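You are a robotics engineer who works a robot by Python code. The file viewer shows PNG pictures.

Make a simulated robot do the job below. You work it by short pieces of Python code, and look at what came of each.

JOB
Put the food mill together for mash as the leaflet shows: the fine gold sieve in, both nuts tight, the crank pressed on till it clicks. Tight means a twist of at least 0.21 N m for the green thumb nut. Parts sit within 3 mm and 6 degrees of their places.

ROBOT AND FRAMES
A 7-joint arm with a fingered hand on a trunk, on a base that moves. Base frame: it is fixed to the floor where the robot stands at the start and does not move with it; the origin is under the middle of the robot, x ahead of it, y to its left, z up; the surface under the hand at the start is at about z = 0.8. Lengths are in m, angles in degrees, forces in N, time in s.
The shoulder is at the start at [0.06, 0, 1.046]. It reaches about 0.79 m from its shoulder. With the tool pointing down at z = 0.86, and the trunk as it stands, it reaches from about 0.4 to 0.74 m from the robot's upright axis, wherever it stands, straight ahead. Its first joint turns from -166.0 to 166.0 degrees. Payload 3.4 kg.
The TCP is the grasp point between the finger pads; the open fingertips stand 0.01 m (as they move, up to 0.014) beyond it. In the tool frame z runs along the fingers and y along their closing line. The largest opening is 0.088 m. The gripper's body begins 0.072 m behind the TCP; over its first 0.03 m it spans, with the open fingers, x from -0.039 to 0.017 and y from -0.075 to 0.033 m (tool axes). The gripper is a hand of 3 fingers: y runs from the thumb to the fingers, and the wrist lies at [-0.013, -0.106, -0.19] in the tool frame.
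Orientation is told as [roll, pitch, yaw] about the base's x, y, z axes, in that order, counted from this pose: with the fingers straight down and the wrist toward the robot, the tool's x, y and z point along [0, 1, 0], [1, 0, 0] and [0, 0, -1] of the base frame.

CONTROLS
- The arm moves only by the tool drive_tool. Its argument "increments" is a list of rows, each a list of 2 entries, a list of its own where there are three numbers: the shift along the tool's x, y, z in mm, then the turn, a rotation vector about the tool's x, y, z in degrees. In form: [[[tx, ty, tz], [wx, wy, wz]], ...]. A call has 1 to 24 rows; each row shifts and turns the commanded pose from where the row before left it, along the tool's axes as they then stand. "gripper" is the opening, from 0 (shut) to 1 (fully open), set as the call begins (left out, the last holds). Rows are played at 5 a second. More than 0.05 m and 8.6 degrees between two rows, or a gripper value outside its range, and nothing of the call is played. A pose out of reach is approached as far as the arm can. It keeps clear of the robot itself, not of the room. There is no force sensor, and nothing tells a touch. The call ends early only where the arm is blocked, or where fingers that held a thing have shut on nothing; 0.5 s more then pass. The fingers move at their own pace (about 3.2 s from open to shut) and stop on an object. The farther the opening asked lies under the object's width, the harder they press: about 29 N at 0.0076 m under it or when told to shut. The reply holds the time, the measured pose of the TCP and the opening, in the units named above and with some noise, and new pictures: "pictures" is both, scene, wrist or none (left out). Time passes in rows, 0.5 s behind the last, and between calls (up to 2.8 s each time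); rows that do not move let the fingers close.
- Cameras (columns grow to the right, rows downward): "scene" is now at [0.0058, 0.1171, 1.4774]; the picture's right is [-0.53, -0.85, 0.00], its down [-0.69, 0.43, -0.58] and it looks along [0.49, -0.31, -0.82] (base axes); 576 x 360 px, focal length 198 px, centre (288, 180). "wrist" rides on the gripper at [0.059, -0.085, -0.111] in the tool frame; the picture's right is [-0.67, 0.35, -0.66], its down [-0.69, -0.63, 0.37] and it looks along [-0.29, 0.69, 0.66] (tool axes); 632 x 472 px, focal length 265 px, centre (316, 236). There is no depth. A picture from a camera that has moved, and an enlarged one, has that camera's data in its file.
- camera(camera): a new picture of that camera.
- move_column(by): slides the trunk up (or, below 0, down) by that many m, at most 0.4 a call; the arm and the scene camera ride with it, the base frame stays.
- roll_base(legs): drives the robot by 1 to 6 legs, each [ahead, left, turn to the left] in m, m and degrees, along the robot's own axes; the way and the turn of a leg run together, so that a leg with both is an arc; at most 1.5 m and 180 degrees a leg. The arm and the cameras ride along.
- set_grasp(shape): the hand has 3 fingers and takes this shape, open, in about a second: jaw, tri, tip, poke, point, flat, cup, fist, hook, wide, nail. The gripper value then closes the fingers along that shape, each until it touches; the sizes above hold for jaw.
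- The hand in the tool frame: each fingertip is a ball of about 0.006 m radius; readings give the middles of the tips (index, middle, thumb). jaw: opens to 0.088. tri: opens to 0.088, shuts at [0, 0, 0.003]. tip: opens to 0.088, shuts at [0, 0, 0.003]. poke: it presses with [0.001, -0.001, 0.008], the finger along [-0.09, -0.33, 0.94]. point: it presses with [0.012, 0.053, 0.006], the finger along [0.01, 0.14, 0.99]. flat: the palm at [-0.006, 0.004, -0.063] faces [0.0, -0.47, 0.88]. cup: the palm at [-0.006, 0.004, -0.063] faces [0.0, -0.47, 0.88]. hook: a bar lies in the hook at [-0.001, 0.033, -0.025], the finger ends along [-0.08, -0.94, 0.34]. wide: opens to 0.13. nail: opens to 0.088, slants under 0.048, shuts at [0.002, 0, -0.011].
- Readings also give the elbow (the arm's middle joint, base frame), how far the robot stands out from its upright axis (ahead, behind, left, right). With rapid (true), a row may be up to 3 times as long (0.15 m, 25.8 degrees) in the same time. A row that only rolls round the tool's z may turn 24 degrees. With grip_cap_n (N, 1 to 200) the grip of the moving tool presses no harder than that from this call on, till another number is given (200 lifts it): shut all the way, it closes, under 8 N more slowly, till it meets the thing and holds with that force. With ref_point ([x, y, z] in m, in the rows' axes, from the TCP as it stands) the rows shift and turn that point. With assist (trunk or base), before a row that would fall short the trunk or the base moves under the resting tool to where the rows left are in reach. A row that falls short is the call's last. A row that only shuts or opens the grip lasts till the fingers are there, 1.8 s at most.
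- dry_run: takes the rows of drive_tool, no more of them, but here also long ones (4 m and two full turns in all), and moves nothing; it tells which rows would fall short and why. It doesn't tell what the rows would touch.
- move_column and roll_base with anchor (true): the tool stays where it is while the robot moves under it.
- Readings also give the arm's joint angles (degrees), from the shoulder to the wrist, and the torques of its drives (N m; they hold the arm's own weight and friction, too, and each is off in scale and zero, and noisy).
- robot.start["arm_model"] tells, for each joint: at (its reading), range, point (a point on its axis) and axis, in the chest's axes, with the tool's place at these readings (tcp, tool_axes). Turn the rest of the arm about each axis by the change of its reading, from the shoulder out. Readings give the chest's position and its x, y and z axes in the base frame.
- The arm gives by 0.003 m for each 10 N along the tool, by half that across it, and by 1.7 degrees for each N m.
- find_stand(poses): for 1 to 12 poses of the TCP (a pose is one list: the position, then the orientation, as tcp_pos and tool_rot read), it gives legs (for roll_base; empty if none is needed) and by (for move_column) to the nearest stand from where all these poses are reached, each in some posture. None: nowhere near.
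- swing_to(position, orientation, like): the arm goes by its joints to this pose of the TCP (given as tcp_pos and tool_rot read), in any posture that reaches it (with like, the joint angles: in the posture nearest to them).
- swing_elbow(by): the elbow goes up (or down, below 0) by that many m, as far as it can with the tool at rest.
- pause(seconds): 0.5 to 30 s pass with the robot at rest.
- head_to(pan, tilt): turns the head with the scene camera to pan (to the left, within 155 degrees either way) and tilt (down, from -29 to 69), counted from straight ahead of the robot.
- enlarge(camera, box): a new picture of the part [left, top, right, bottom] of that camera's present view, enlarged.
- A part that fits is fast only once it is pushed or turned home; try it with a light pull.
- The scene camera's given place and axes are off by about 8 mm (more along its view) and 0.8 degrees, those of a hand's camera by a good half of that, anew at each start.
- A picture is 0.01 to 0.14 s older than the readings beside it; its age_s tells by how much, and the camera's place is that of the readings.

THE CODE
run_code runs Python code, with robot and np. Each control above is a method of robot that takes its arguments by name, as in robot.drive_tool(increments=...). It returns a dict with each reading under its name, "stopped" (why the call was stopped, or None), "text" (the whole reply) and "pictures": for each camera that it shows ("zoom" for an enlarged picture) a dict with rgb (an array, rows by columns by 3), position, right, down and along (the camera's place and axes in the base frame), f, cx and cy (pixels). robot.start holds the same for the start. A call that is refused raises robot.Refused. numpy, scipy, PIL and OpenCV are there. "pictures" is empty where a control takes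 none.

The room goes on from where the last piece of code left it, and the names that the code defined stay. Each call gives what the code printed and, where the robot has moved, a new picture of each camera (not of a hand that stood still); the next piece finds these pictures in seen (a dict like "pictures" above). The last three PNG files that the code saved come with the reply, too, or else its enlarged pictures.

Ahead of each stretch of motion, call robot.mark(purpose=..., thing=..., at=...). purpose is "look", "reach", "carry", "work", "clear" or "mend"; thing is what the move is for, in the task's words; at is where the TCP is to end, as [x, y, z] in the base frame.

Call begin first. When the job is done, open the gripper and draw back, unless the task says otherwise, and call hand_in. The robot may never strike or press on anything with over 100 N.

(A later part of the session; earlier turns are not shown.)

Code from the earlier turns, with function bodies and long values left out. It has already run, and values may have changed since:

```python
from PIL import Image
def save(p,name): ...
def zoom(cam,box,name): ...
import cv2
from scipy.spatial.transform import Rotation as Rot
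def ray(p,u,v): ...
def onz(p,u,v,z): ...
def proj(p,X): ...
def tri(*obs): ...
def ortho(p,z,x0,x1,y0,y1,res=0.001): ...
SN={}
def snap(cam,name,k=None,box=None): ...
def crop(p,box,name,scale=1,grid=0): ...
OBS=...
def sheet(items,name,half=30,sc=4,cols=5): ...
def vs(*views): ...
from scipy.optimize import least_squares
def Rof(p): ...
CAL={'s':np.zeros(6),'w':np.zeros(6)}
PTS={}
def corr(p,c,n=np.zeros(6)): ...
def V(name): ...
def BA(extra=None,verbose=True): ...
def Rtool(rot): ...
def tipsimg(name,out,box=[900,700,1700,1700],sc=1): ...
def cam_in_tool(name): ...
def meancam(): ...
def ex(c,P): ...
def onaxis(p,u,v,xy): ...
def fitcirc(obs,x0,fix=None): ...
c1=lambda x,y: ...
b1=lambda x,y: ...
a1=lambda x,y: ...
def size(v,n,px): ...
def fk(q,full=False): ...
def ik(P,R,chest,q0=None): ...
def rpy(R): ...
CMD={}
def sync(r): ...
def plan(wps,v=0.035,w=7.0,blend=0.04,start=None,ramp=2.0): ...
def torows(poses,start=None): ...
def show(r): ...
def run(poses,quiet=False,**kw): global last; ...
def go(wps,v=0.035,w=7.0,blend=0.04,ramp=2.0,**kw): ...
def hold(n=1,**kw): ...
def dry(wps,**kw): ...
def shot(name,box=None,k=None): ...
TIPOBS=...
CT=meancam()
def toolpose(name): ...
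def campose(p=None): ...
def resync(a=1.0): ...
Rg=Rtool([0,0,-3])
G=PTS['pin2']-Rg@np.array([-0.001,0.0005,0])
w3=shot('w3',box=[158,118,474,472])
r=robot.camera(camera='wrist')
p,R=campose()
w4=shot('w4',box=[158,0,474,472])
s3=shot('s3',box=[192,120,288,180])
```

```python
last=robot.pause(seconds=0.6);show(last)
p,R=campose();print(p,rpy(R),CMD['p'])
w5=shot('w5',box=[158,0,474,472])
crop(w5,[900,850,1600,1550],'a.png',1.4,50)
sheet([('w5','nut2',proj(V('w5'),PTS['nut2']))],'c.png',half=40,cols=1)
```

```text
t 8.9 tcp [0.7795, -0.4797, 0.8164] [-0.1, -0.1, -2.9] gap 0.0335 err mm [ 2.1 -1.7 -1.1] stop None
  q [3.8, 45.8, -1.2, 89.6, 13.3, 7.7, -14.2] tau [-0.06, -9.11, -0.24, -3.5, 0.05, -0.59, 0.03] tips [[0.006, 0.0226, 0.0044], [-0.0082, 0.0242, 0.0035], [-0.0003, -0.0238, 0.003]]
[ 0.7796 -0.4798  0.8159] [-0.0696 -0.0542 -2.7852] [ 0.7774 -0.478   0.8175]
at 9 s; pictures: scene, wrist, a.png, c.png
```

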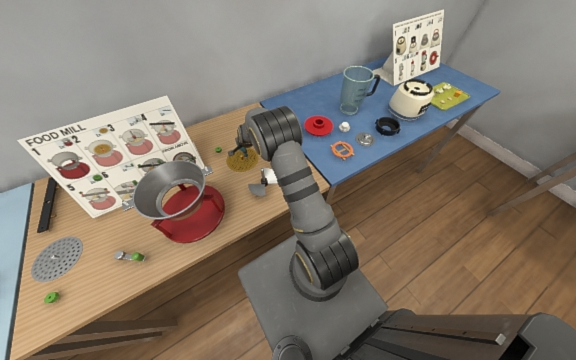

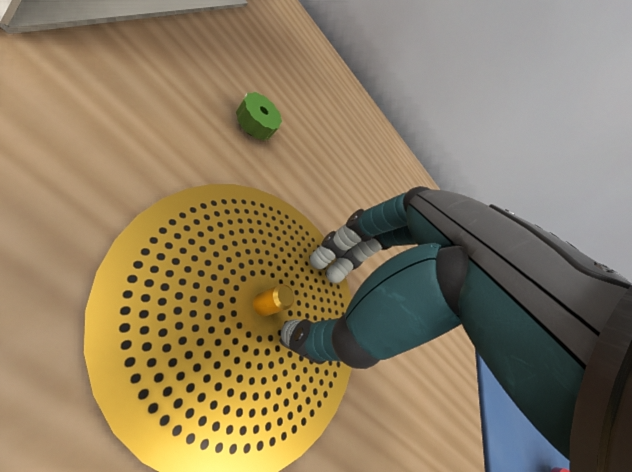

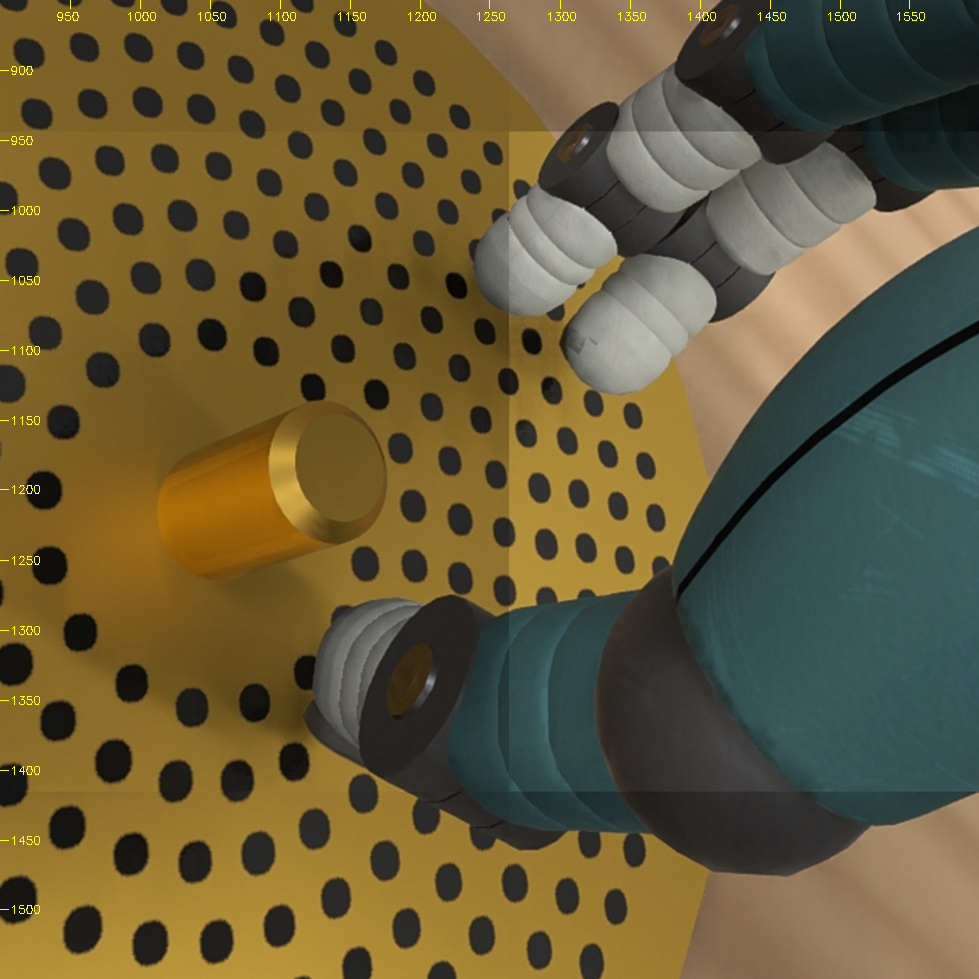

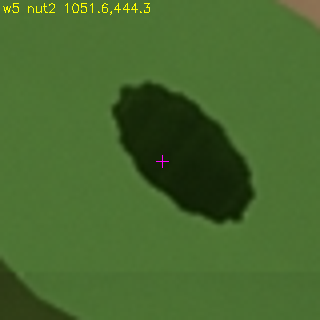

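```python
OBS['w5']=dict(nut2=(1056.7,442),pin3=(1141,1182.5));OBS['s3']=dict(pin3=(1449,935.3),nut2=(1308.7,892.8),shaft=(1572.2,1012.8),studR=(1230.8,999))
BA(ex,False);print(CAL,PTS['pin3'],PTS['nut2'],PTS['studR'])
resync()
G=PTS['pin3']-CMD['R']@np.array([-0.001,0.0005,0]);G[2]=0.8172
robot.mark(purpose='reach',thing='fine gold sieve',at=G.round(3).tolist())
r=go([(((CMD['p']+G)/2+[-0.002,-0.002,0.001]),None),(G,None)],v=0.012,blend=0.01)
p,R=campose();print(p,rpy(R),CMD['p'],'pin in tool',R.T@(PTS['pin3']-p))
w6=shot('w6',box=[158,236,474,354]);print(proj(V('w6'),PTS['pin3']))
crop(w6,[1000,950,1500,1410],'a.png',1.6,50)
```

```text
{'s': array([-0.0053,  0.0003,  0.0102, -0.0192, -0.0028,  0.0078]), 'w': array([-0.0018, -0.0044,  0.0052, -0.0043, -0.0083,  0.0015])} [ 0.7634 -0.4613  0.8219] [ 0.863  -0.392   0.8164] [ 0.6259 -0.315   0.996 ]
t 10.3 tcp [0.7615, -0.459, 0.8186] [-0.1, -0.2, -2.9] gap 0.0335 err mm [-1.4  1.3  1.4] stop None
  q [-0.3, 42.4, -3.2, 95.5, 14.0, 5.2, -12.1] tau [-0.45, -9.0, -0.67, -3.16, 0.09, -0.57, 0.06] tips [[0.006, 0.0226, 0.0044], [-0.0082, 0.0242, 0.0035], [-0.0003, -0.0238, 0.003]]
[ 0.762  -0.4582  0.8189] [-0.142  -0.0483 -2.9177] [ 0.7629 -0.4603  0.8172] pin in tool [-0.003   0.0016 -0.003 ]
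[1291.8932 1174.5416]
at 10 s; pictures: scene, wrist, a.png
```

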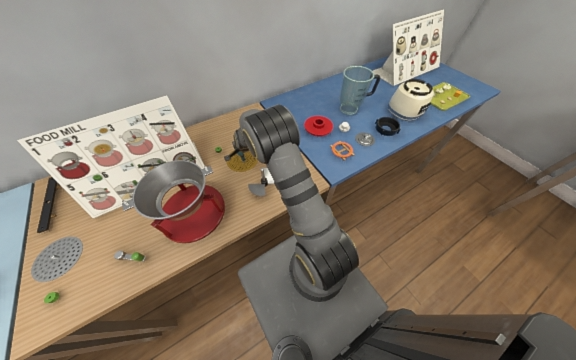

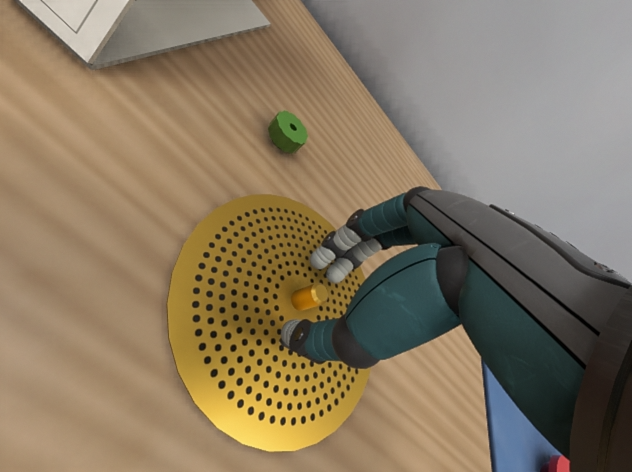

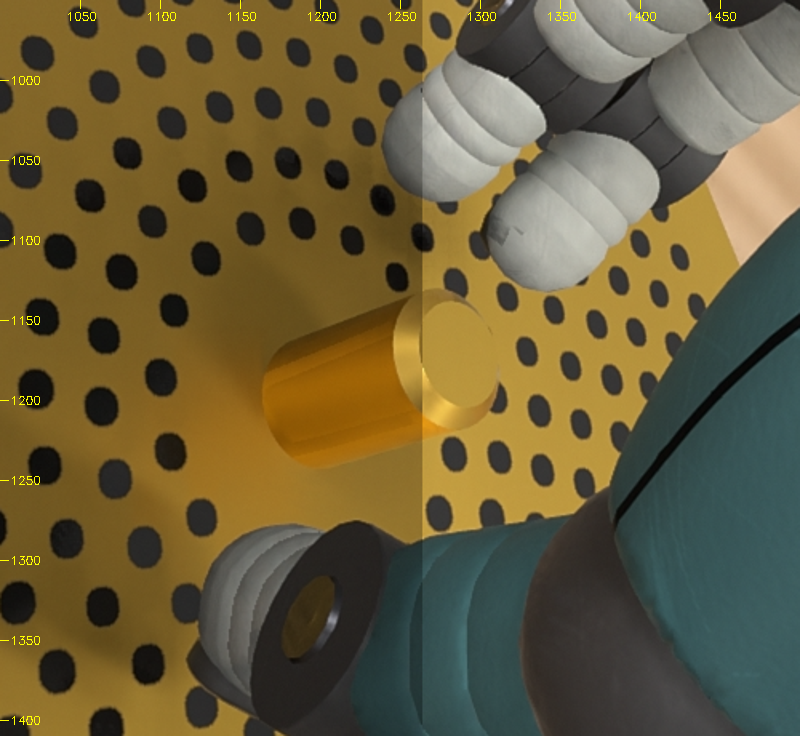

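```python
r=run([(CMD['p']+[0.0005,-0.0014,-0.001],CMD['R'])]*8,gripper=0.0,grip_cap_n=15)
p,R=campose();print(p,rpy(R),CMD['p'],'pin in tool',R.T@(PTS['pin3']-p));print(r['text'])
w7=shot('w7',box=[158,118,474,472]);print(proj(V('w7'),PTS['pin3']))
crop(w7,[1000,950,1500,1410],'a.png',1.6,50)
```

```text
t 12.9 tcp [0.7626, -0.4628, 0.8178] [-0.1, -0.2, -2.8] gap 0.0009 err mm [-0.8 -1.1  1.6] stop None
  q [0.5, 42.7, -2.7, 95.1, 13.8, 5.2, -12.5] tau [0.48, -8.89, -0.28, -3.82, 0.02, -0.63, 0.01] tips [[0.0049, 0.0075, 0.0041], [-0.0099, 0.006, 0.0029], [-0.0012, -0.0086, 0.0023]]
[ 0.764  -0.4627  0.8164] [-0.0914 -0.0268 -2.8357] [ 0.7634 -0.4617  0.8162] pin in tool [ 0.0014 -0.0007 -0.0054]
time: 12.9
tcp_pos: [0.7626, -0.4628, 0.8178]
tool_rot: [-0.1, -0.2, -2.8]
finger_gap: 0.0009
shape: jaw
fingertips: [[0.0049, 0.0075, 0.0041], [-0.0099, 0.006, 0.0029], [-0.0012, -0.0086, 0.0023]]
joint angles: [0.5, 42.7, -2.7, 95.1, 13.8, 5.2, -12.5]
joint torques: [0.48, -8.89, -0.28, -3.82, 0.02, -0.63, 0.01]
elbow: [0.4215, -0.4527, 1.2146]
joints allow a turn about the tool's z of: [100.0, -90.0]
trunk travel left (down, up): [-0.519, 0.071]
robot x, y, heading: [0.1622, -0.4479, -0.3]
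stands out: [0.643, 0.261, 0.263, 0.263]
chest position: [0.1605, -0.447, 1.0471]
chest axes: [[1.0, -0.0014, -0.0001], [0.0014, 1.0, -0.0005], [0.0001, 0.0005, 1.0]]
head pan, tilt: [-32.0, 54.7]
[1276.6865 1163.2788]
at 13 s; pictures: scene, wrist, a.png
```

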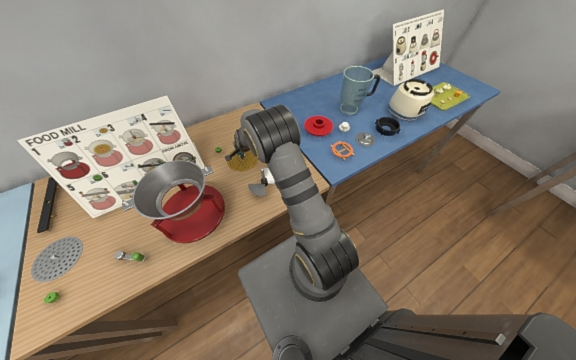

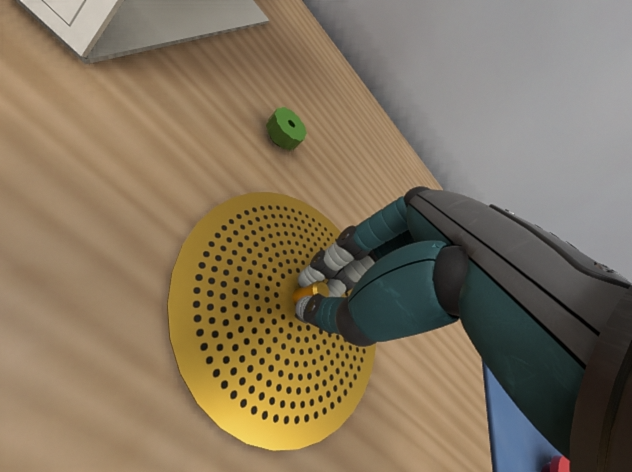

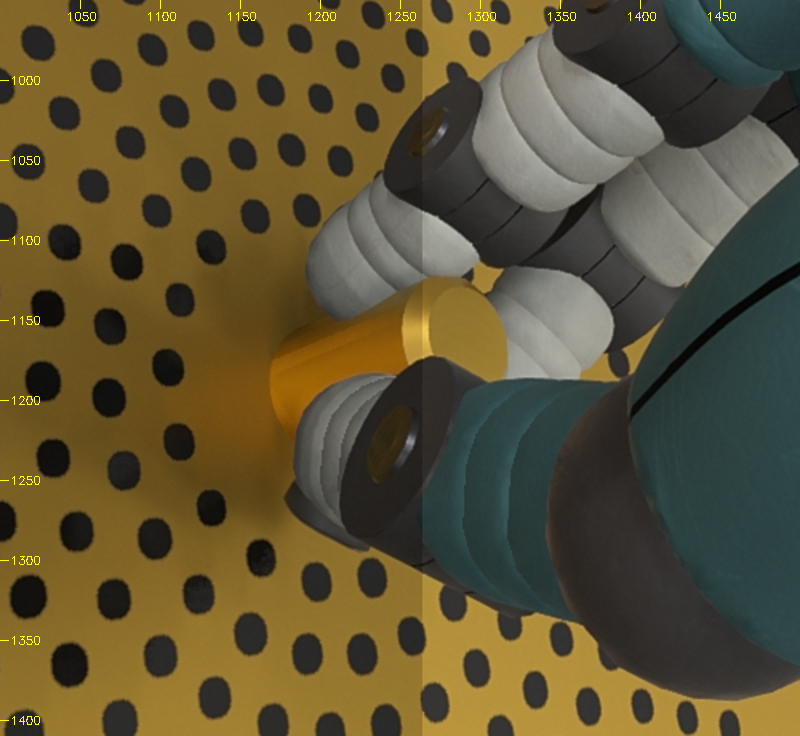

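```python
C=np.array([0.6288,-0.2008,0.903])
robot.mark(purpose='carry',thing='fine gold sieve',at=[0.629,-0.2,0.92])
r=go([(CMD['p']+[0,0,0.06],None)],v=0.02)
p,R=campose();print(p,rpy(R),CMD['p'])
w8=shot('w8',box=[158,118,474,472])
a=crop(w7,[640,700,1600,1850],None,0.7,100);b=crop(w8,[640,700,1600,1850],None,0.7,100);Image.fromarray(np.hstack([a,b])).save('a.png')
```

```text
t 14.5 tcp [0.7618, -0.4608, 0.8762] [-0.1, -0.1, -2.9] gap 0.0 err mm [-1.6  0.9 -0. ] stop None
  q [-2.6, 34.6, -6.6, 95.6, 13.0, 13.1, -10.5] tau [-0.46, -8.44, -0.89, -4.1, 0.02, -0.69, 0.07] tips [[0.004, 0.0088, 0.0045], [-0.0102, 0.0038, 0.002], [0.002, -0.0079, 0.0016]]
[ 0.7624 -0.4611  0.8776] [-0.0705 -0.0701 -2.9621] [ 0.7634 -0.4617  0.8762]
at 15 s; pictures: scene, wrist, a.png
```

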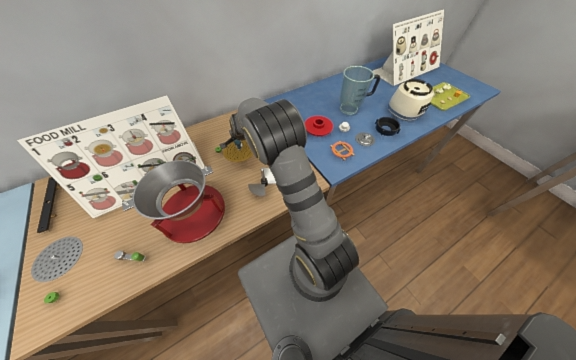

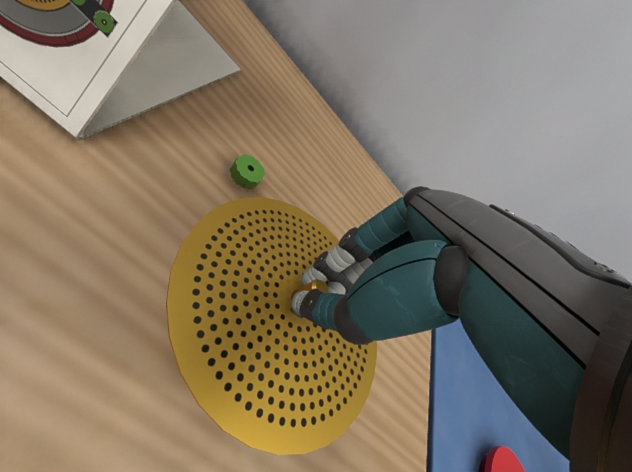

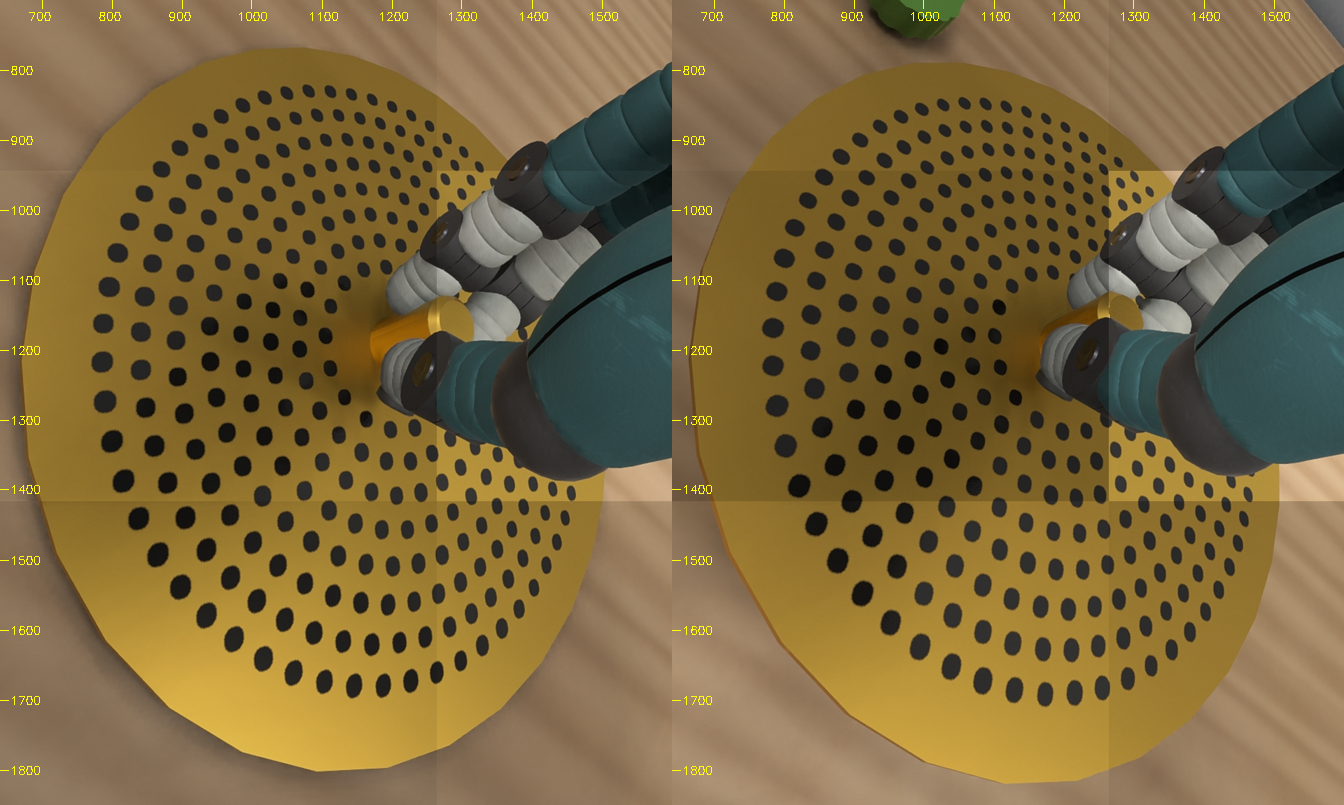

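```python
def holes(p,lo=60,hi=1500):
    im=p['rgb'].astype(float);gold=(im[...,0]-im[...,2])/(im[...,0]+im[...,2]+10)
    m=((gold<0.25)&(im.max(2)<80)).astype(np.uint8)
    n,lab,stt,cen=cv2.connectedComponentsWithStats(m);out=[]
    for i in range(1,n):
        x,y,w,h,a=stt[i]
        if lo<a<hi and a>0.55*w*h and x>4 and y>4:
            sub=(lab[y-4:y+h+4,x-4:x+w+4]==i).astype(np.uint8);ring=(cv2.dilate(sub,np.ones((9,9)))-cv2.dilate(sub,np.ones((5,5))))>0
            if (gold[y-4:y+h+4,x-4:x+w+4][ring]>0.3).mean()>0.93: out.append(cen[i]+0.5)
    return np.array(out)
h5=holes(w5);P5=np.array([onz(V('w5'),*u,0.804) for u in h5])
rr=np.linalg.norm(P5[:,:2]-PTS['pin3'][:2],axis=1);o=P5[rr>rr.max()-0.003]
s=least_squares(lambda x:np.linalg.norm(o[:,:2]-x[:2],axis=1)-x[2],[*PTS['pin3'][:2],0.058]);print(len(h5),s.x,s.fun.std(),PTS['pin3'])
SM=P5-np.r_[s.x[:2],0.804]
from scipy.spatial import cKDTree
def sievepose(name,c0,R0):
    q=V(name);h=holes(SN[name]);best=None
    for tx in (0,-4,4):
      for ty in (0,-4,4):
        x=np.r_[c0,np.radians([tx,ty,0])]
        for it in range(12):
            f=lambda x:proj(q,x[:3]+SM@(Rot.from_rotvec(x[3:]).as_matrix()@R0).T)
            d,i=cKDTree(f(x)).query(h);x=least_squares(lambda x:(f(x)[i]-h).ravel(),x,loss='soft_l1',f_scale=3,max_nfev=8).x
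        e=np.median(cKDTree(f(x)).query(h)[0])
        if best is None or e<best[0]:best=(e,x)
    e,x=best;return x[:3],Rot.from_rotvec(x[3:]).as_matrix()@R0,e
for n in('w7','w8'):
    p,R=toolpose(n);c,Rs,e=sievepose(n,p+R@np.array([-0.001,0.001,0.0125]),np.eye(3));print(n,'in tool',R.T@(c-p),'rot',np.degrees(Rot.from_matrix(Rs).as_rotvec()),e)
sv_c,sv_R=R.T@(c-p),R.T@Rs
```

```text
239 [ 0.7625 -0.461   0.0579] 2.8801116673184224e-05 [ 0.7634 -0.4613  0.8219]
w7 in tool [-0.0001  0.0002  0.0126] rot [-0.4427  0.0354  0.9209] 0.7937601182500296
w8 in tool [ 0.0002 -0.0009  0.0126] rot [-2.5767  5.0264  1.562 ] 10.444157955574315
at 15 s; pictures: none, as the robot has not moved
```

```python
def sievepose(name,c0,R0,N=60):
    q=V(name);h=holes(SN[name]);best=None;rng=np.random.default_rng(0)
    f=lambda x:proj(q,x[:3]+SM@(Rot.from_rotvec(x[3:]).as_matrix()@R0).T)
    for k in range(N):
        x=np.r_[c0,0,0,0]+(k>0)*np.r_[rng.normal(0,0.001,3),rng.normal(0,0.06,3)]
        for it in range(8):
            d,i=cKDTree(f(x)).query(h);x=least_squares(lambda x:(f(x)[i]-h).ravel(),x,loss='cauchy',f_scale=4,max_nfev=6,x_scale=[1e-3]*3+[0.02]*3).x
        e=np.median(cKDTree(f(x)).query(h)[0])
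        if best is None or e<best[0]:best=(e,x)
        if e<0.8:break
    e,x=best;return x[:3],Rot.from_rotvec(x[3:]).as_matrix()@R0,e
for n in('w7','w8'):
    p,R=toolpose(n);c,Rs,e=sievepose(n,p+R@np.array([-0.001,0.001,0.0125]),np.eye(3));print(n,'in tool',R.T@(c-p),'rot',np.degrees(Rot.from_matrix(Rs).as_rotvec()),e)
sv_c,sv_R=R.T@(c-p),R.T@Rs
```

```text
w7 in tool [-0.0002  0.0002  0.0127] rot [-0.1785  0.2188  0.9308] 0.1793842806624466
w8 in tool [-0.0001 -0.0008  0.0128] rot [-2.5664  4.9716 -9.293 ] 8.589591699371397
at 15 s; pictures: none, as the robot has not moved
```

```python
p,R=toolpose('w8');res=[]
for yaw in np.arange(-50,50,2.5):
    res.append(sievepose('w8',p+R@np.array([0,-0.0008,0.0128]),Rot.from_rotvec(np.radians([-2.5,5,0])).as_matrix()@Rot.from_euler('z',yaw,degrees=True).as_matrix(),N=1))
c,Rs,e=min(res,key=lambda a:a[2]);print('in tool',R.T@(c-p),'rot',np.degrees(Rot.from_matrix(Rs).as_rotvec()),'normal',Rs[:,2],e)
sv_c,sv_R=R.T@(c-p),R.T@Rs
```

```text
in tool [ 0.0001 -0.0008  0.0127] rot [ -3.0802   5.1115 -22.4174] normal [0.0972 0.0351 0.9946] 0.18258253651578935
at 15 s; pictures: none, as the robot has not moved
```

```python
def align(axis_tool,yaw,target=(0,0,1)):
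    R=Rtool([0,0,yaw]);a=R@axis_tool;v=np.cross(a,target);s=np.linalg.norm(v)
    return Rot.from_rotvec(v/s*np.arctan2(s,a@np.array(target))).as_matrix()@R
Rp=align(sv_R[:,2],18);print(rpy(Rp))
T=np.array([C[0],C[1],0.907])-Rp@sv_c
wp=[((0.745,-0.44,1.05),None),((T[0],T[1],1.05),Rp),((T[0],T[1],1.0),None)]
dry(wp)
r=go(wp,v=0.035,blend=0.05)
p,R=campose();print(p,rpy(R),CMD['p'])
w9=shot('w9');p,R=toolpose('w9');c,Rs,e=sievepose('w9',p+R@sv_c,R@sv_R);print('sieve',c,'in tool',R.T@(c-p),'normal',Rs[:,2],e)
crop(w9,[0,0,2528,1888],'a.png',0.5,200)
OBS['w9']={n:tuple(proj(V('w9'),PTS[n])) for n in('studL','studR')};sheet(vs('w9'),'b.png',half=60,cols=2)
```

```text
[ 2.2362 -5.5344 17.8919]
every row is in reach
fingertips at the last pose, as now bent (base frame): [[0.635, -0.194, 0.998], [0.634, -0.209, 1.0], [0.619, -0.202, 0.999]]
t 18.6 tcp [0.6265, -0.2011, 1.0027] [2.3, -5.8, 17.9] gap 0.0 err mm [-2.1  0.4  2.7] stop None
  q [-36.1, 6.0, -3.4, 113.1, -23.3, 20.4, 34.6] tau [-0.32, -5.79, -0.36, -3.86, -0.16, -0.5, 0.06] tips [[0.006, -0.0032, 0.0025], [-0.0101, 0.0049, 0.0044], [-0.0041, -0.0017, -0.0002]]
[ 0.6258 -0.2012  1.0033] [ 2.3738 -5.6946 17.7914] [ 0.6286 -0.2015  1.    ]
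Traceback (most recent call last):
  File "code24", line 11, in <module>
    w9=shot('w9');p,R=toolpose('w9');c,Rs,e=sievepose('w9',p+R@sv_c,R@sv_R);print('sieve',c,'in tool',R.T@(c-p),'normal',Rs[:,2],e)
                                            ~~~~~~~~~^^^^^^^^^^^^^^^^^^^^^^
  File "code22", line 8, in sievepose
    d,i=cKDTree(f(x)).query(h);x=least_squares(lambda x:(f(x)[i]-h).ravel(),x,loss='cauchy',f_scale=4,max_nfev=6,x_scale=[1e-3]*3+[0.02]*3).x
        ~~~~~~~~~~~~~~~~~~~^^^
ValueError: x must consist of vectors of length 2 but has shape (0,)
at 19 s; pictures: scene, wrist, 190_zoom.png, 191_zoom.png, 192_zoom.png
```

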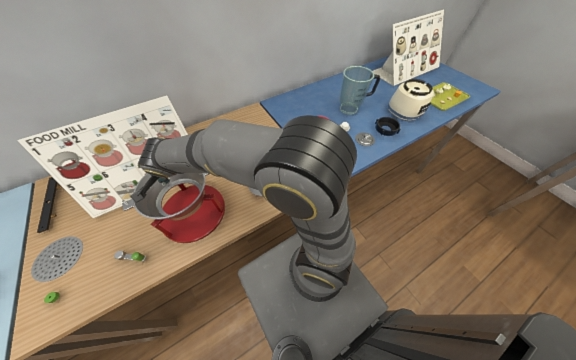

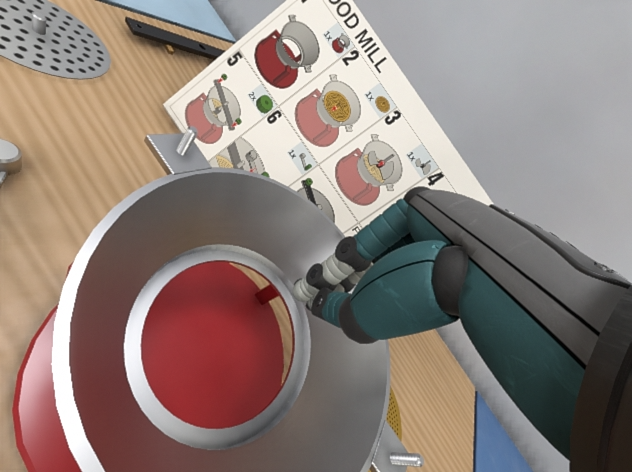

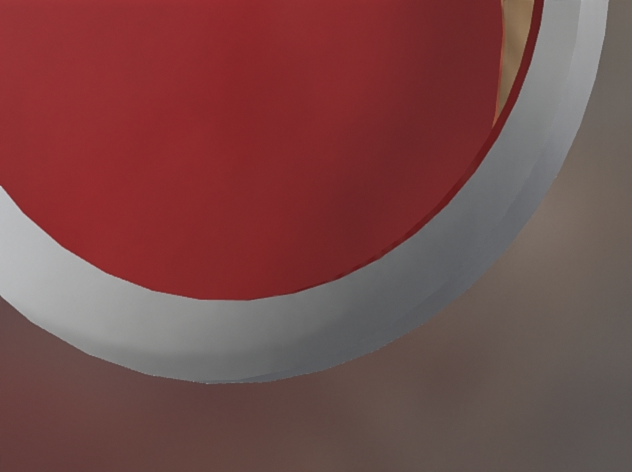

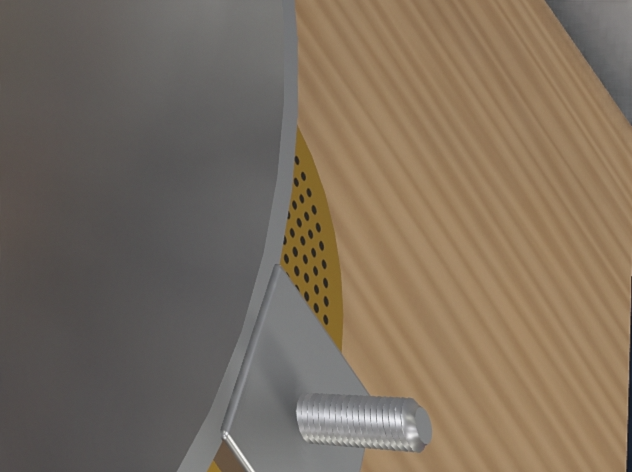

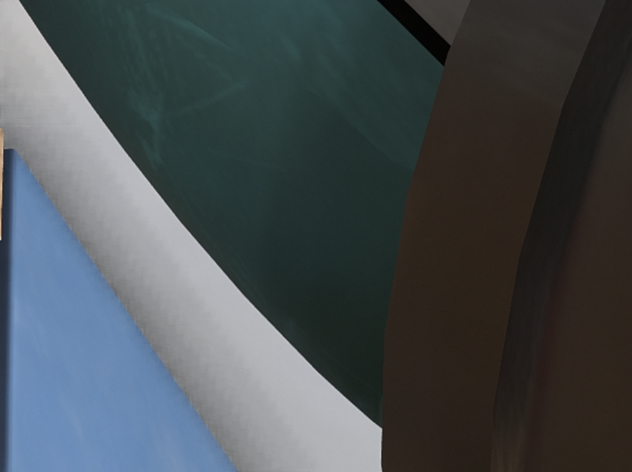

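```python
e=np.array([onz(V('w9'),1264+x,1416+y,0.804) for x,y in [(298,126),(320,180),(336,245),(343,315),(341,350),(210,468)]]);print(e)
s=least_squares(lambda x:np.linalg.norm(e[:5,:2]-x,axis=1)-0.0697,[0.74,-0.45]);print(s.x,s.fun)
OBS['w9']={n:tuple(proj(V('w9'),PTS[n])) for n in('studL','studR','gpin','lbl','bn','bc')};sheet(vs('w9'),'b.png',half=50,cols=3)
crop(w9,[0,400,1800,1888],'a.png',0.7,100)
s4=shot('s4',box=[96,60,380,300]);crop(s4,[700,550,1900,1500],'c.png',1,100)
```

```text
[[ 0.8476 -0.4566  0.804 ]
 [ 0.8395 -0.4762  0.804 ]
 [ 0.8252 -0.4937  0.804 ]
 [ 0.8062 -0.5063  0.804 ]
 [ 0.7949 -0.5095  0.804 ]
 [ 0.7198 -0.4661  0.804 ]]
[ 0.7792 -0.4417] [ 0.0003 -0.0002 -0.0003  0.0003 -0.0001]
at 19 s; pictures: b.png, a.png, c.png
```

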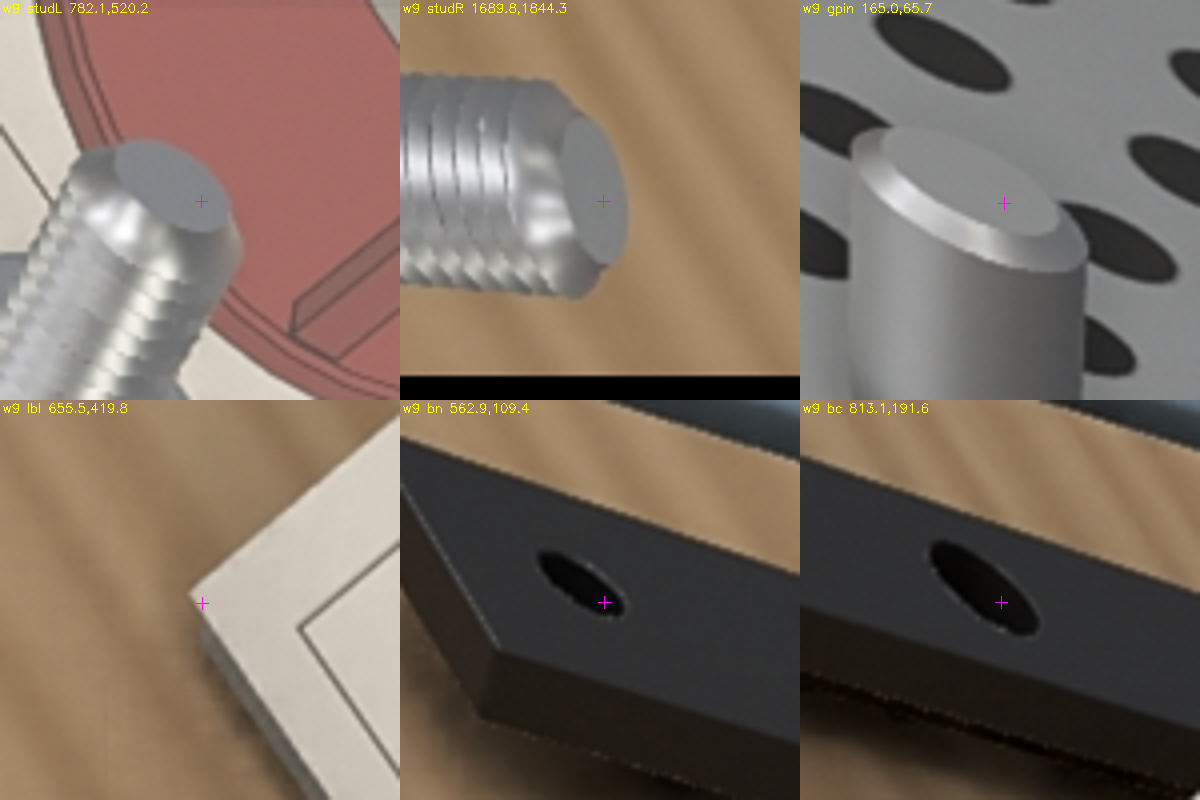

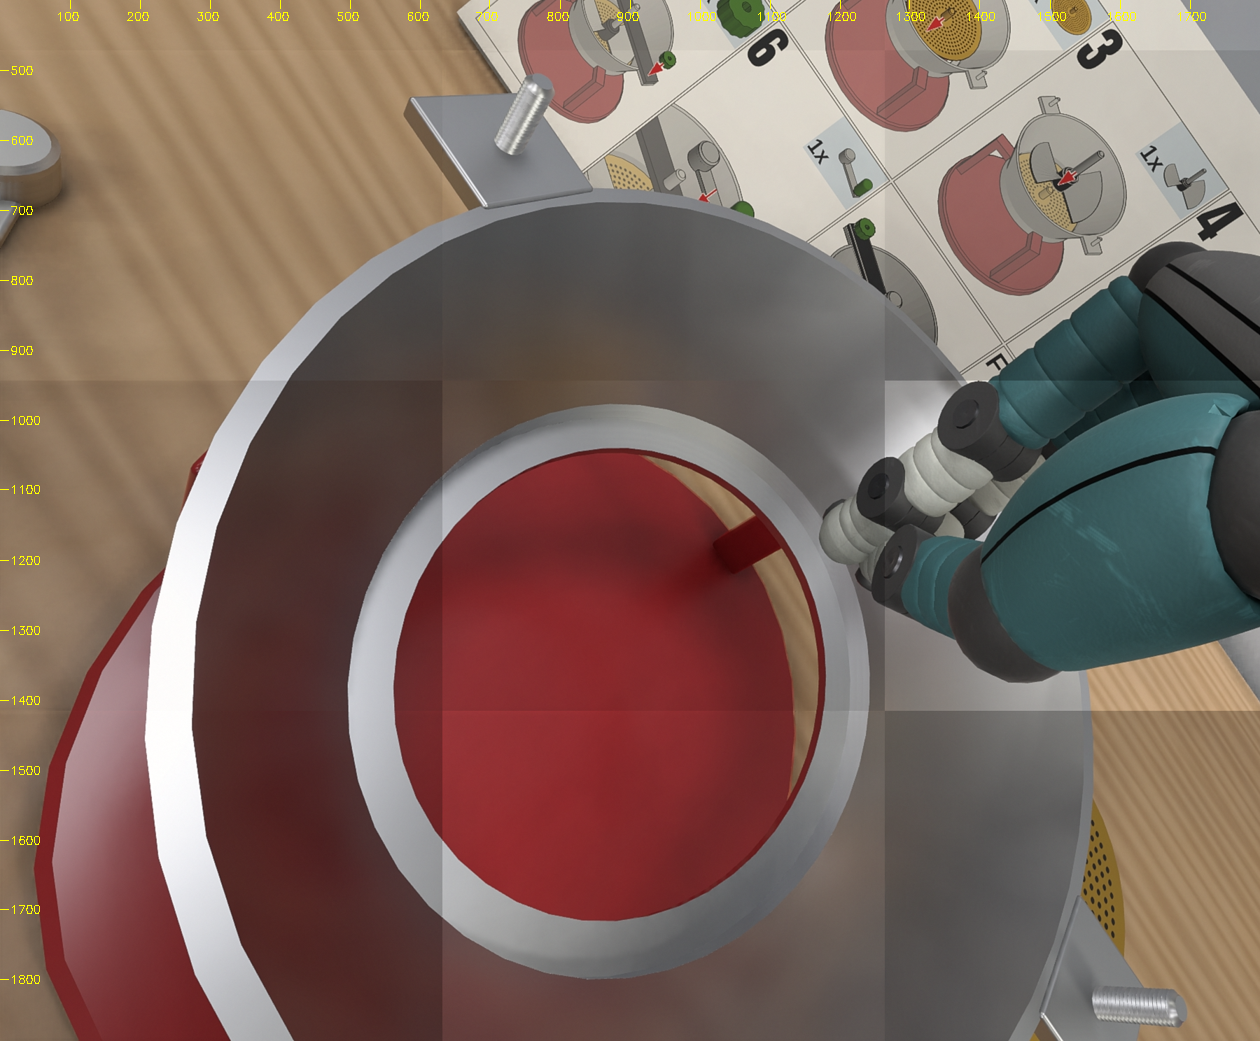

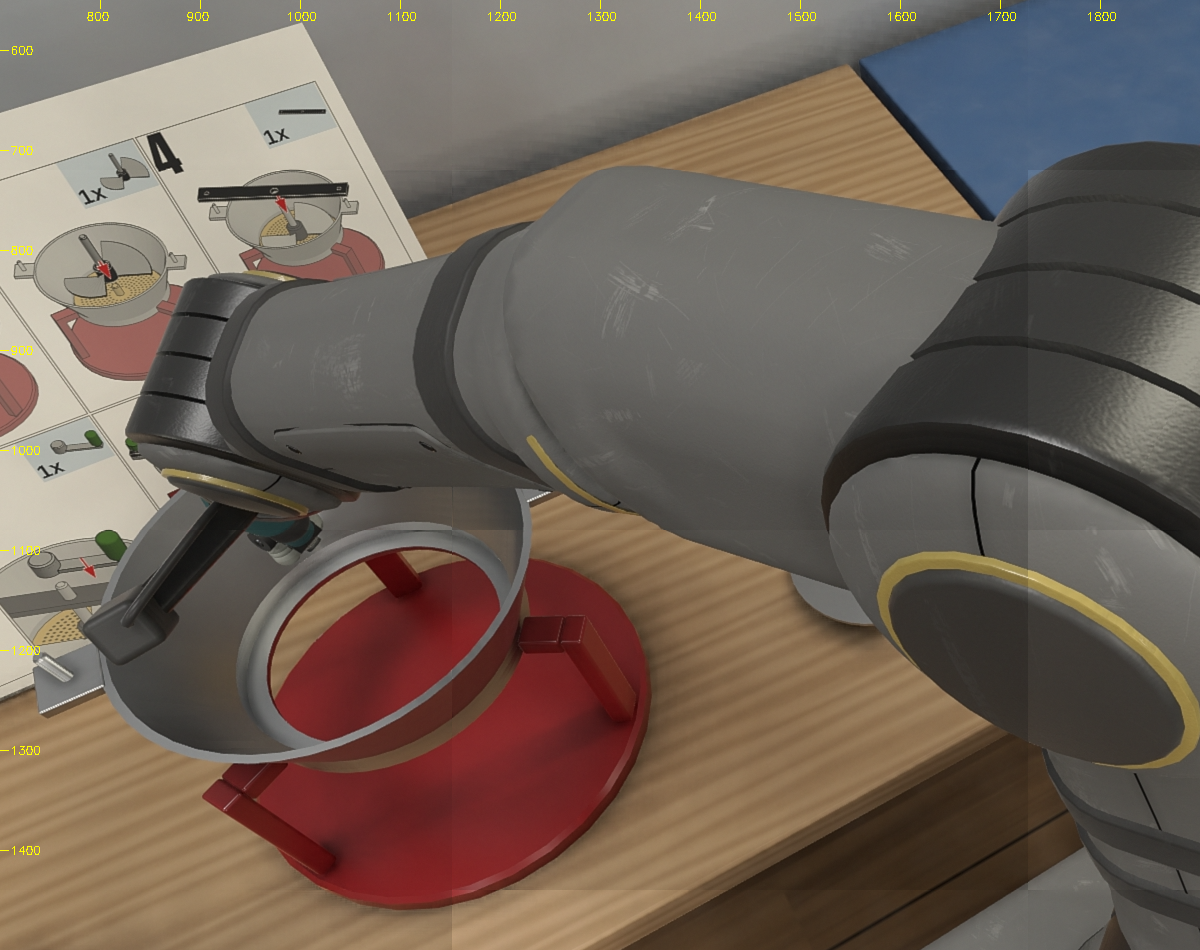

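```python
OBS['w9']=dict(studL=(775.2,516.5),studR=(1687.7,1841.5),gpin=(156.2,60.5),lbl=(652.2,417.5),bn=(557.3,105),bc=(809.2,188))
def ex(c,P):
    q=corr(CT,c['w'])
    r=[(P['bn'][2]-P['bf'][2])/0.0003,(P['bn'][2]-P['bc'][2])/0.0003,(P['nut1'][2]-P['nut2'][2])/0.0003,(P['gpin'][2]-P['pin'][2])/0.0003,(P['pin3'][2]-P['pin'][2])/0.0003,(P['studL'][2]-P['studR'][2])/0.0002]
    for X,uv in TIPOBS: r+=list((proj(q,X)-uv)/5)
    return r
BA(ex);C[:2]=((PTS['studL']+PTS['studR'])/2)[:2];print(C)
robot.mark(purpose='mend',thing='fine gold sieve',at=[0.779,-0.441,0.816])
r=go([((0.64,-0.215,1.05),None),((0.779,-0.441,1.05),[0,0,0]),((0.779,-0.441,0.85),None)],blend=0.07,gripper=0.36)
w10=shot('w10',box=[0,0,474,472]);p,R=toolpose('w10');print(p,rpy(R))
crop(w10,[600,200,1700,1700],'a.png',0.8,100);print(proj(V('w10'),[0.7792,-0.4417,0.821]),proj(V('w10'),PTS['nut2']))
```

```text
s0 noise [ 0.1  0.1 -0.1] [0.02 0.01 0.01] {'hub': 1.4}
w0 noise [-0.2 -0.1 -0.2] [-0.01  0.05  0.04] {}
s1 noise [-0.1 -0.1  0.2] [-0.01  0.    0.  ] {}
w1 noise [-0.1 -0.1  0.2] [ 0.02 -0.04 -0.01] {}
w2 noise [0.2 0.2 0.3] [ 0.01 -0.02  0.  ] {}
s2 noise [-0.1 -0.  -0.2] [ 0.   -0.01 -0.  ] {}
w5 noise [-0.2  0.2 -0.3] [0.   0.02 0.01] {}
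s3 noise [ 0.1 -0.   0. ] [-0.01  0.   -0.01] {}
w9 noise [ 0.2 -0.1  0.1] [-0.02 -0.   -0.08] {}
s [-5.1  0.5 10.1] [-1.09 -0.17  0.45] sd [1.1 1.2 1.3] [0.08 0.09 0.1 ]
w [-1.9 -4.5  5.1] [-0.28 -0.43  0.1 ] sd [0.4 0.5 1. ] [0.1  0.09 0.1 ]
nut1 [0.5762 0.2256 0.8166] [1.1 0.9 1.1]
gpin [0.7049 0.2209 0.8217] [1.1 0.9 1.2]
hub [0.5997 0.0439 0.8194] [1.  0.7 1.1]
bn [0.8435 0.2578 0.815 ] [1.3 1.  1.5]
bc [0.957  0.2462 0.815 ] [1.6 1.1 1.5]
bf [1.0705 0.2345 0.815 ] [2.  1.1 1.5]
ltl [0.9469 0.1095 1.0652] [1.3 0.9 1.3]
ltr [ 0.9386 -0.3105  1.0651] [1.5 0.8 1.1]
lbl [0.7969 0.1127 0.8051] [1.2 0.9 1.3]
studR [ 0.6258 -0.3149  0.9962] [0.8 0.6 1. ]
shaft [ 0.5959 -0.482   0.9   ] [0.8 0.8 1.3]
studL [ 0.6307 -0.0866  0.9962] [0.9 0.7 1. ]
nut2 [ 0.8629 -0.392   0.8166] [1.  0.7 1.1]
pin [ 0.8176 -0.5266  0.8217] [1.2 0.9 1.3]
pin2 [ 0.7779 -0.4789  0.8212] [0.8 0.7 1.4]
pin3 [ 0.7635 -0.4614  0.8217] [0.9 0.8 1.3]
[ 0.6282 -0.2007  0.903 ]
t 22.4 tcp [0.7756, -0.4385, 0.8519] [0.3, -0.1, -0.1] gap 0.0308 err mm [-3.4  2.5  1.9] stop None
  q [-3.7, 40.4, -5.3, 91.3, 15.1, 11.7, -12.8] tau [0.34, -8.47, -0.32, -3.39, 0.07, -0.71, 0.01] tips [[0.0055, 0.0223, 0.0034], [-0.0093, 0.0213, 0.0034], [0.0001, -0.0233, 0.0025]]
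[ 0.7765 -0.4397  0.8522] [ 0.1699  0.0498 -0.3637]
[1146.2873 1212.1404] [1135.3905  730.8178]
at 22 s; pictures: scene, wrist, a.png
```

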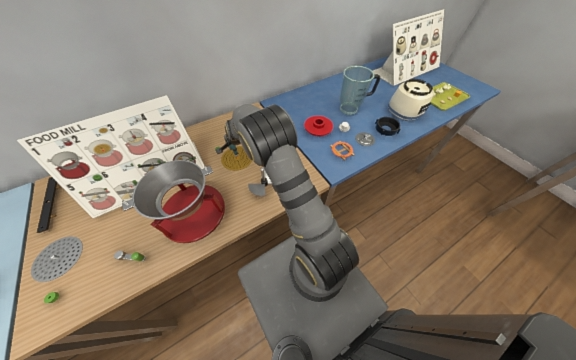

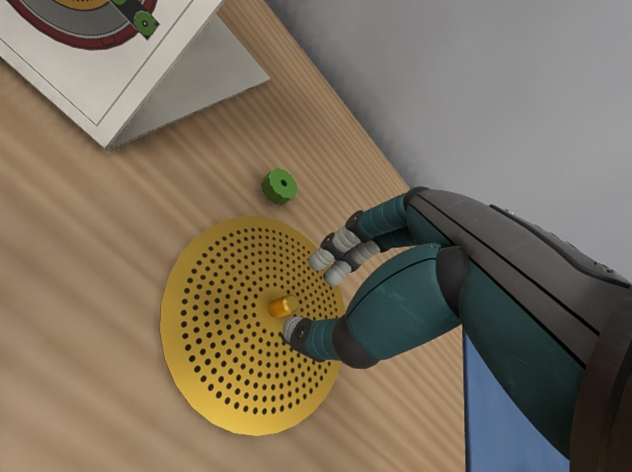

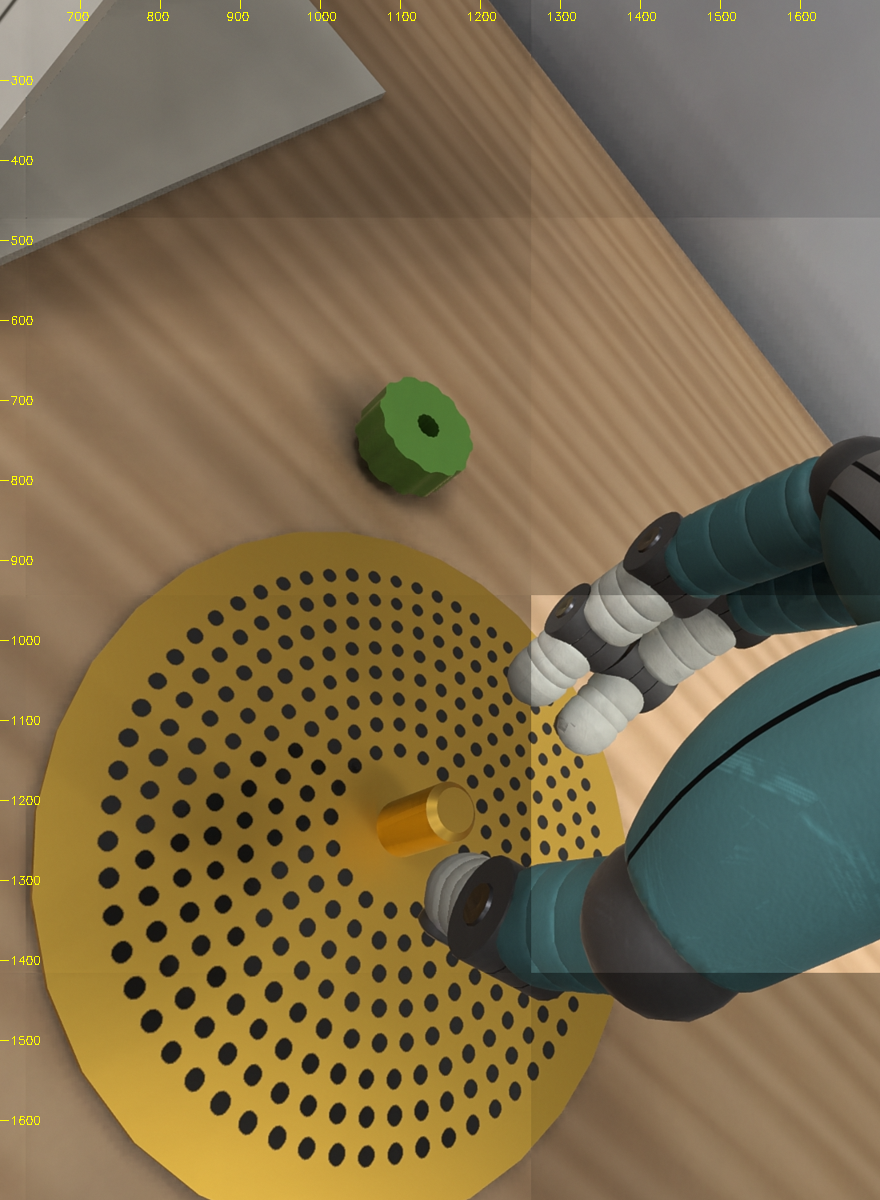

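```python
pin=onz(V('w10'),1167,1211,0.8217);print(pin)
resync(0.7)
Rg=Rtool([0,0,0]);G=pin-Rg@np.array([-0.0012,0.0,0]);G[2]=0.816
r=go([(G,Rg)],v=0.015,gripper=0.25,grip_cap_n=5)
p,R=campose();print(p,rpy(R),'pin in tool',R.T@(pin-p))
w11=shot('w11',box=[158,236,474,354]);crop(w11,[1000,950,1500,1410],'a.png',1.6,50);print(proj(V('w11'),pin))
```

```text
[ 0.7814 -0.4445  0.8217]
t 23.8 tcp [0.7798, -0.4428, 0.8164] [0.2, 0.0, 0.4] gap 0.0205 err mm [-1.6  0.5  0.4] stop None
  q [-0.6, 46.1, -2.1, 89.2, 15.0, 8.0, -14.8] tau [0.32, -8.78, -0.07, -3.39, -0.05, -0.7, 0.0] tips [[0.0051, 0.0165, 0.0028], [-0.0101, 0.017, 0.0035], [-0.0001, -0.0171, 0.0023]]
[ 0.7819 -0.442   0.8166] [ 0.1913 -0.0306  0.2883] pin in tool [-0.0025 -0.0005 -0.0051]
[1294.5888 1180.5531]
at 24 s; pictures: scene, wrist, a.png
```

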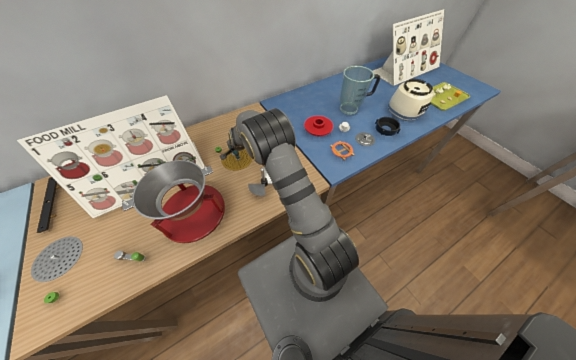

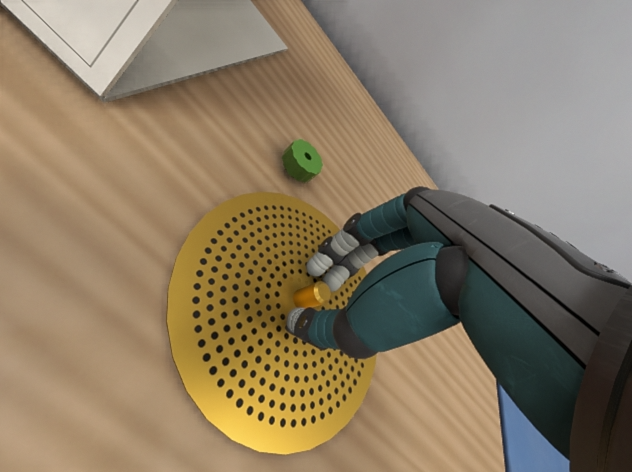

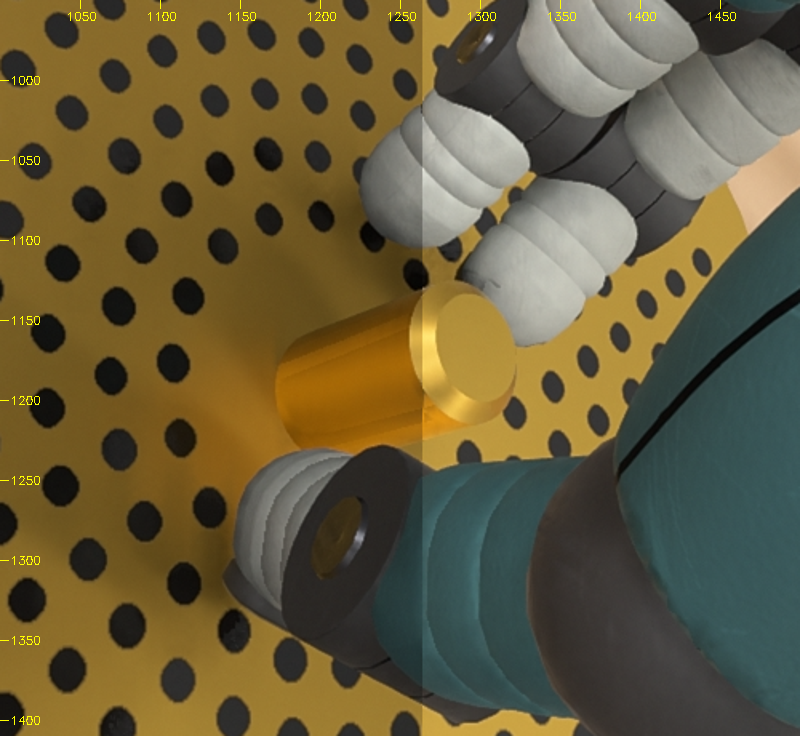

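```python
r=hold(3,gripper=0.0,grip_cap_n=5)
p,R=campose();print(p,rpy(R),'pin in tool',R.T@(pin-p));print('allow' in r['text'])
w12=shot('w12',box=[158,118,474,472]);crop(w12,[1000,950,1500,1410],'a.png',1.6,50);print(proj(V('w12'),pin))
```

```text
t 25.6 tcp [0.7817, -0.4434, 0.8164] [0.2, 0.0, 0.3] gap 0.0048 err mm [ 0.3 -0.1  0.4] stop None
  q [-0.6, 46.1, -2.2, 88.9, 15.0, 8.2, -14.8] tau [0.09, -9.06, -0.43, -3.63, 0.05, -0.69, 0.02] tips [[0.0053, 0.0075, 0.0027], [-0.0093, 0.0054, 0.0028], [-0.0004, -0.012, 0.003]]
[ 0.7832 -0.4457  0.8153] [ 0.1432 -0.0183  0.1195] pin in tool [ 0.0012 -0.0018 -0.0064]
True
[1279.2306 1168.3192]
at 26 s; pictures: scene, wrist, a.png
```

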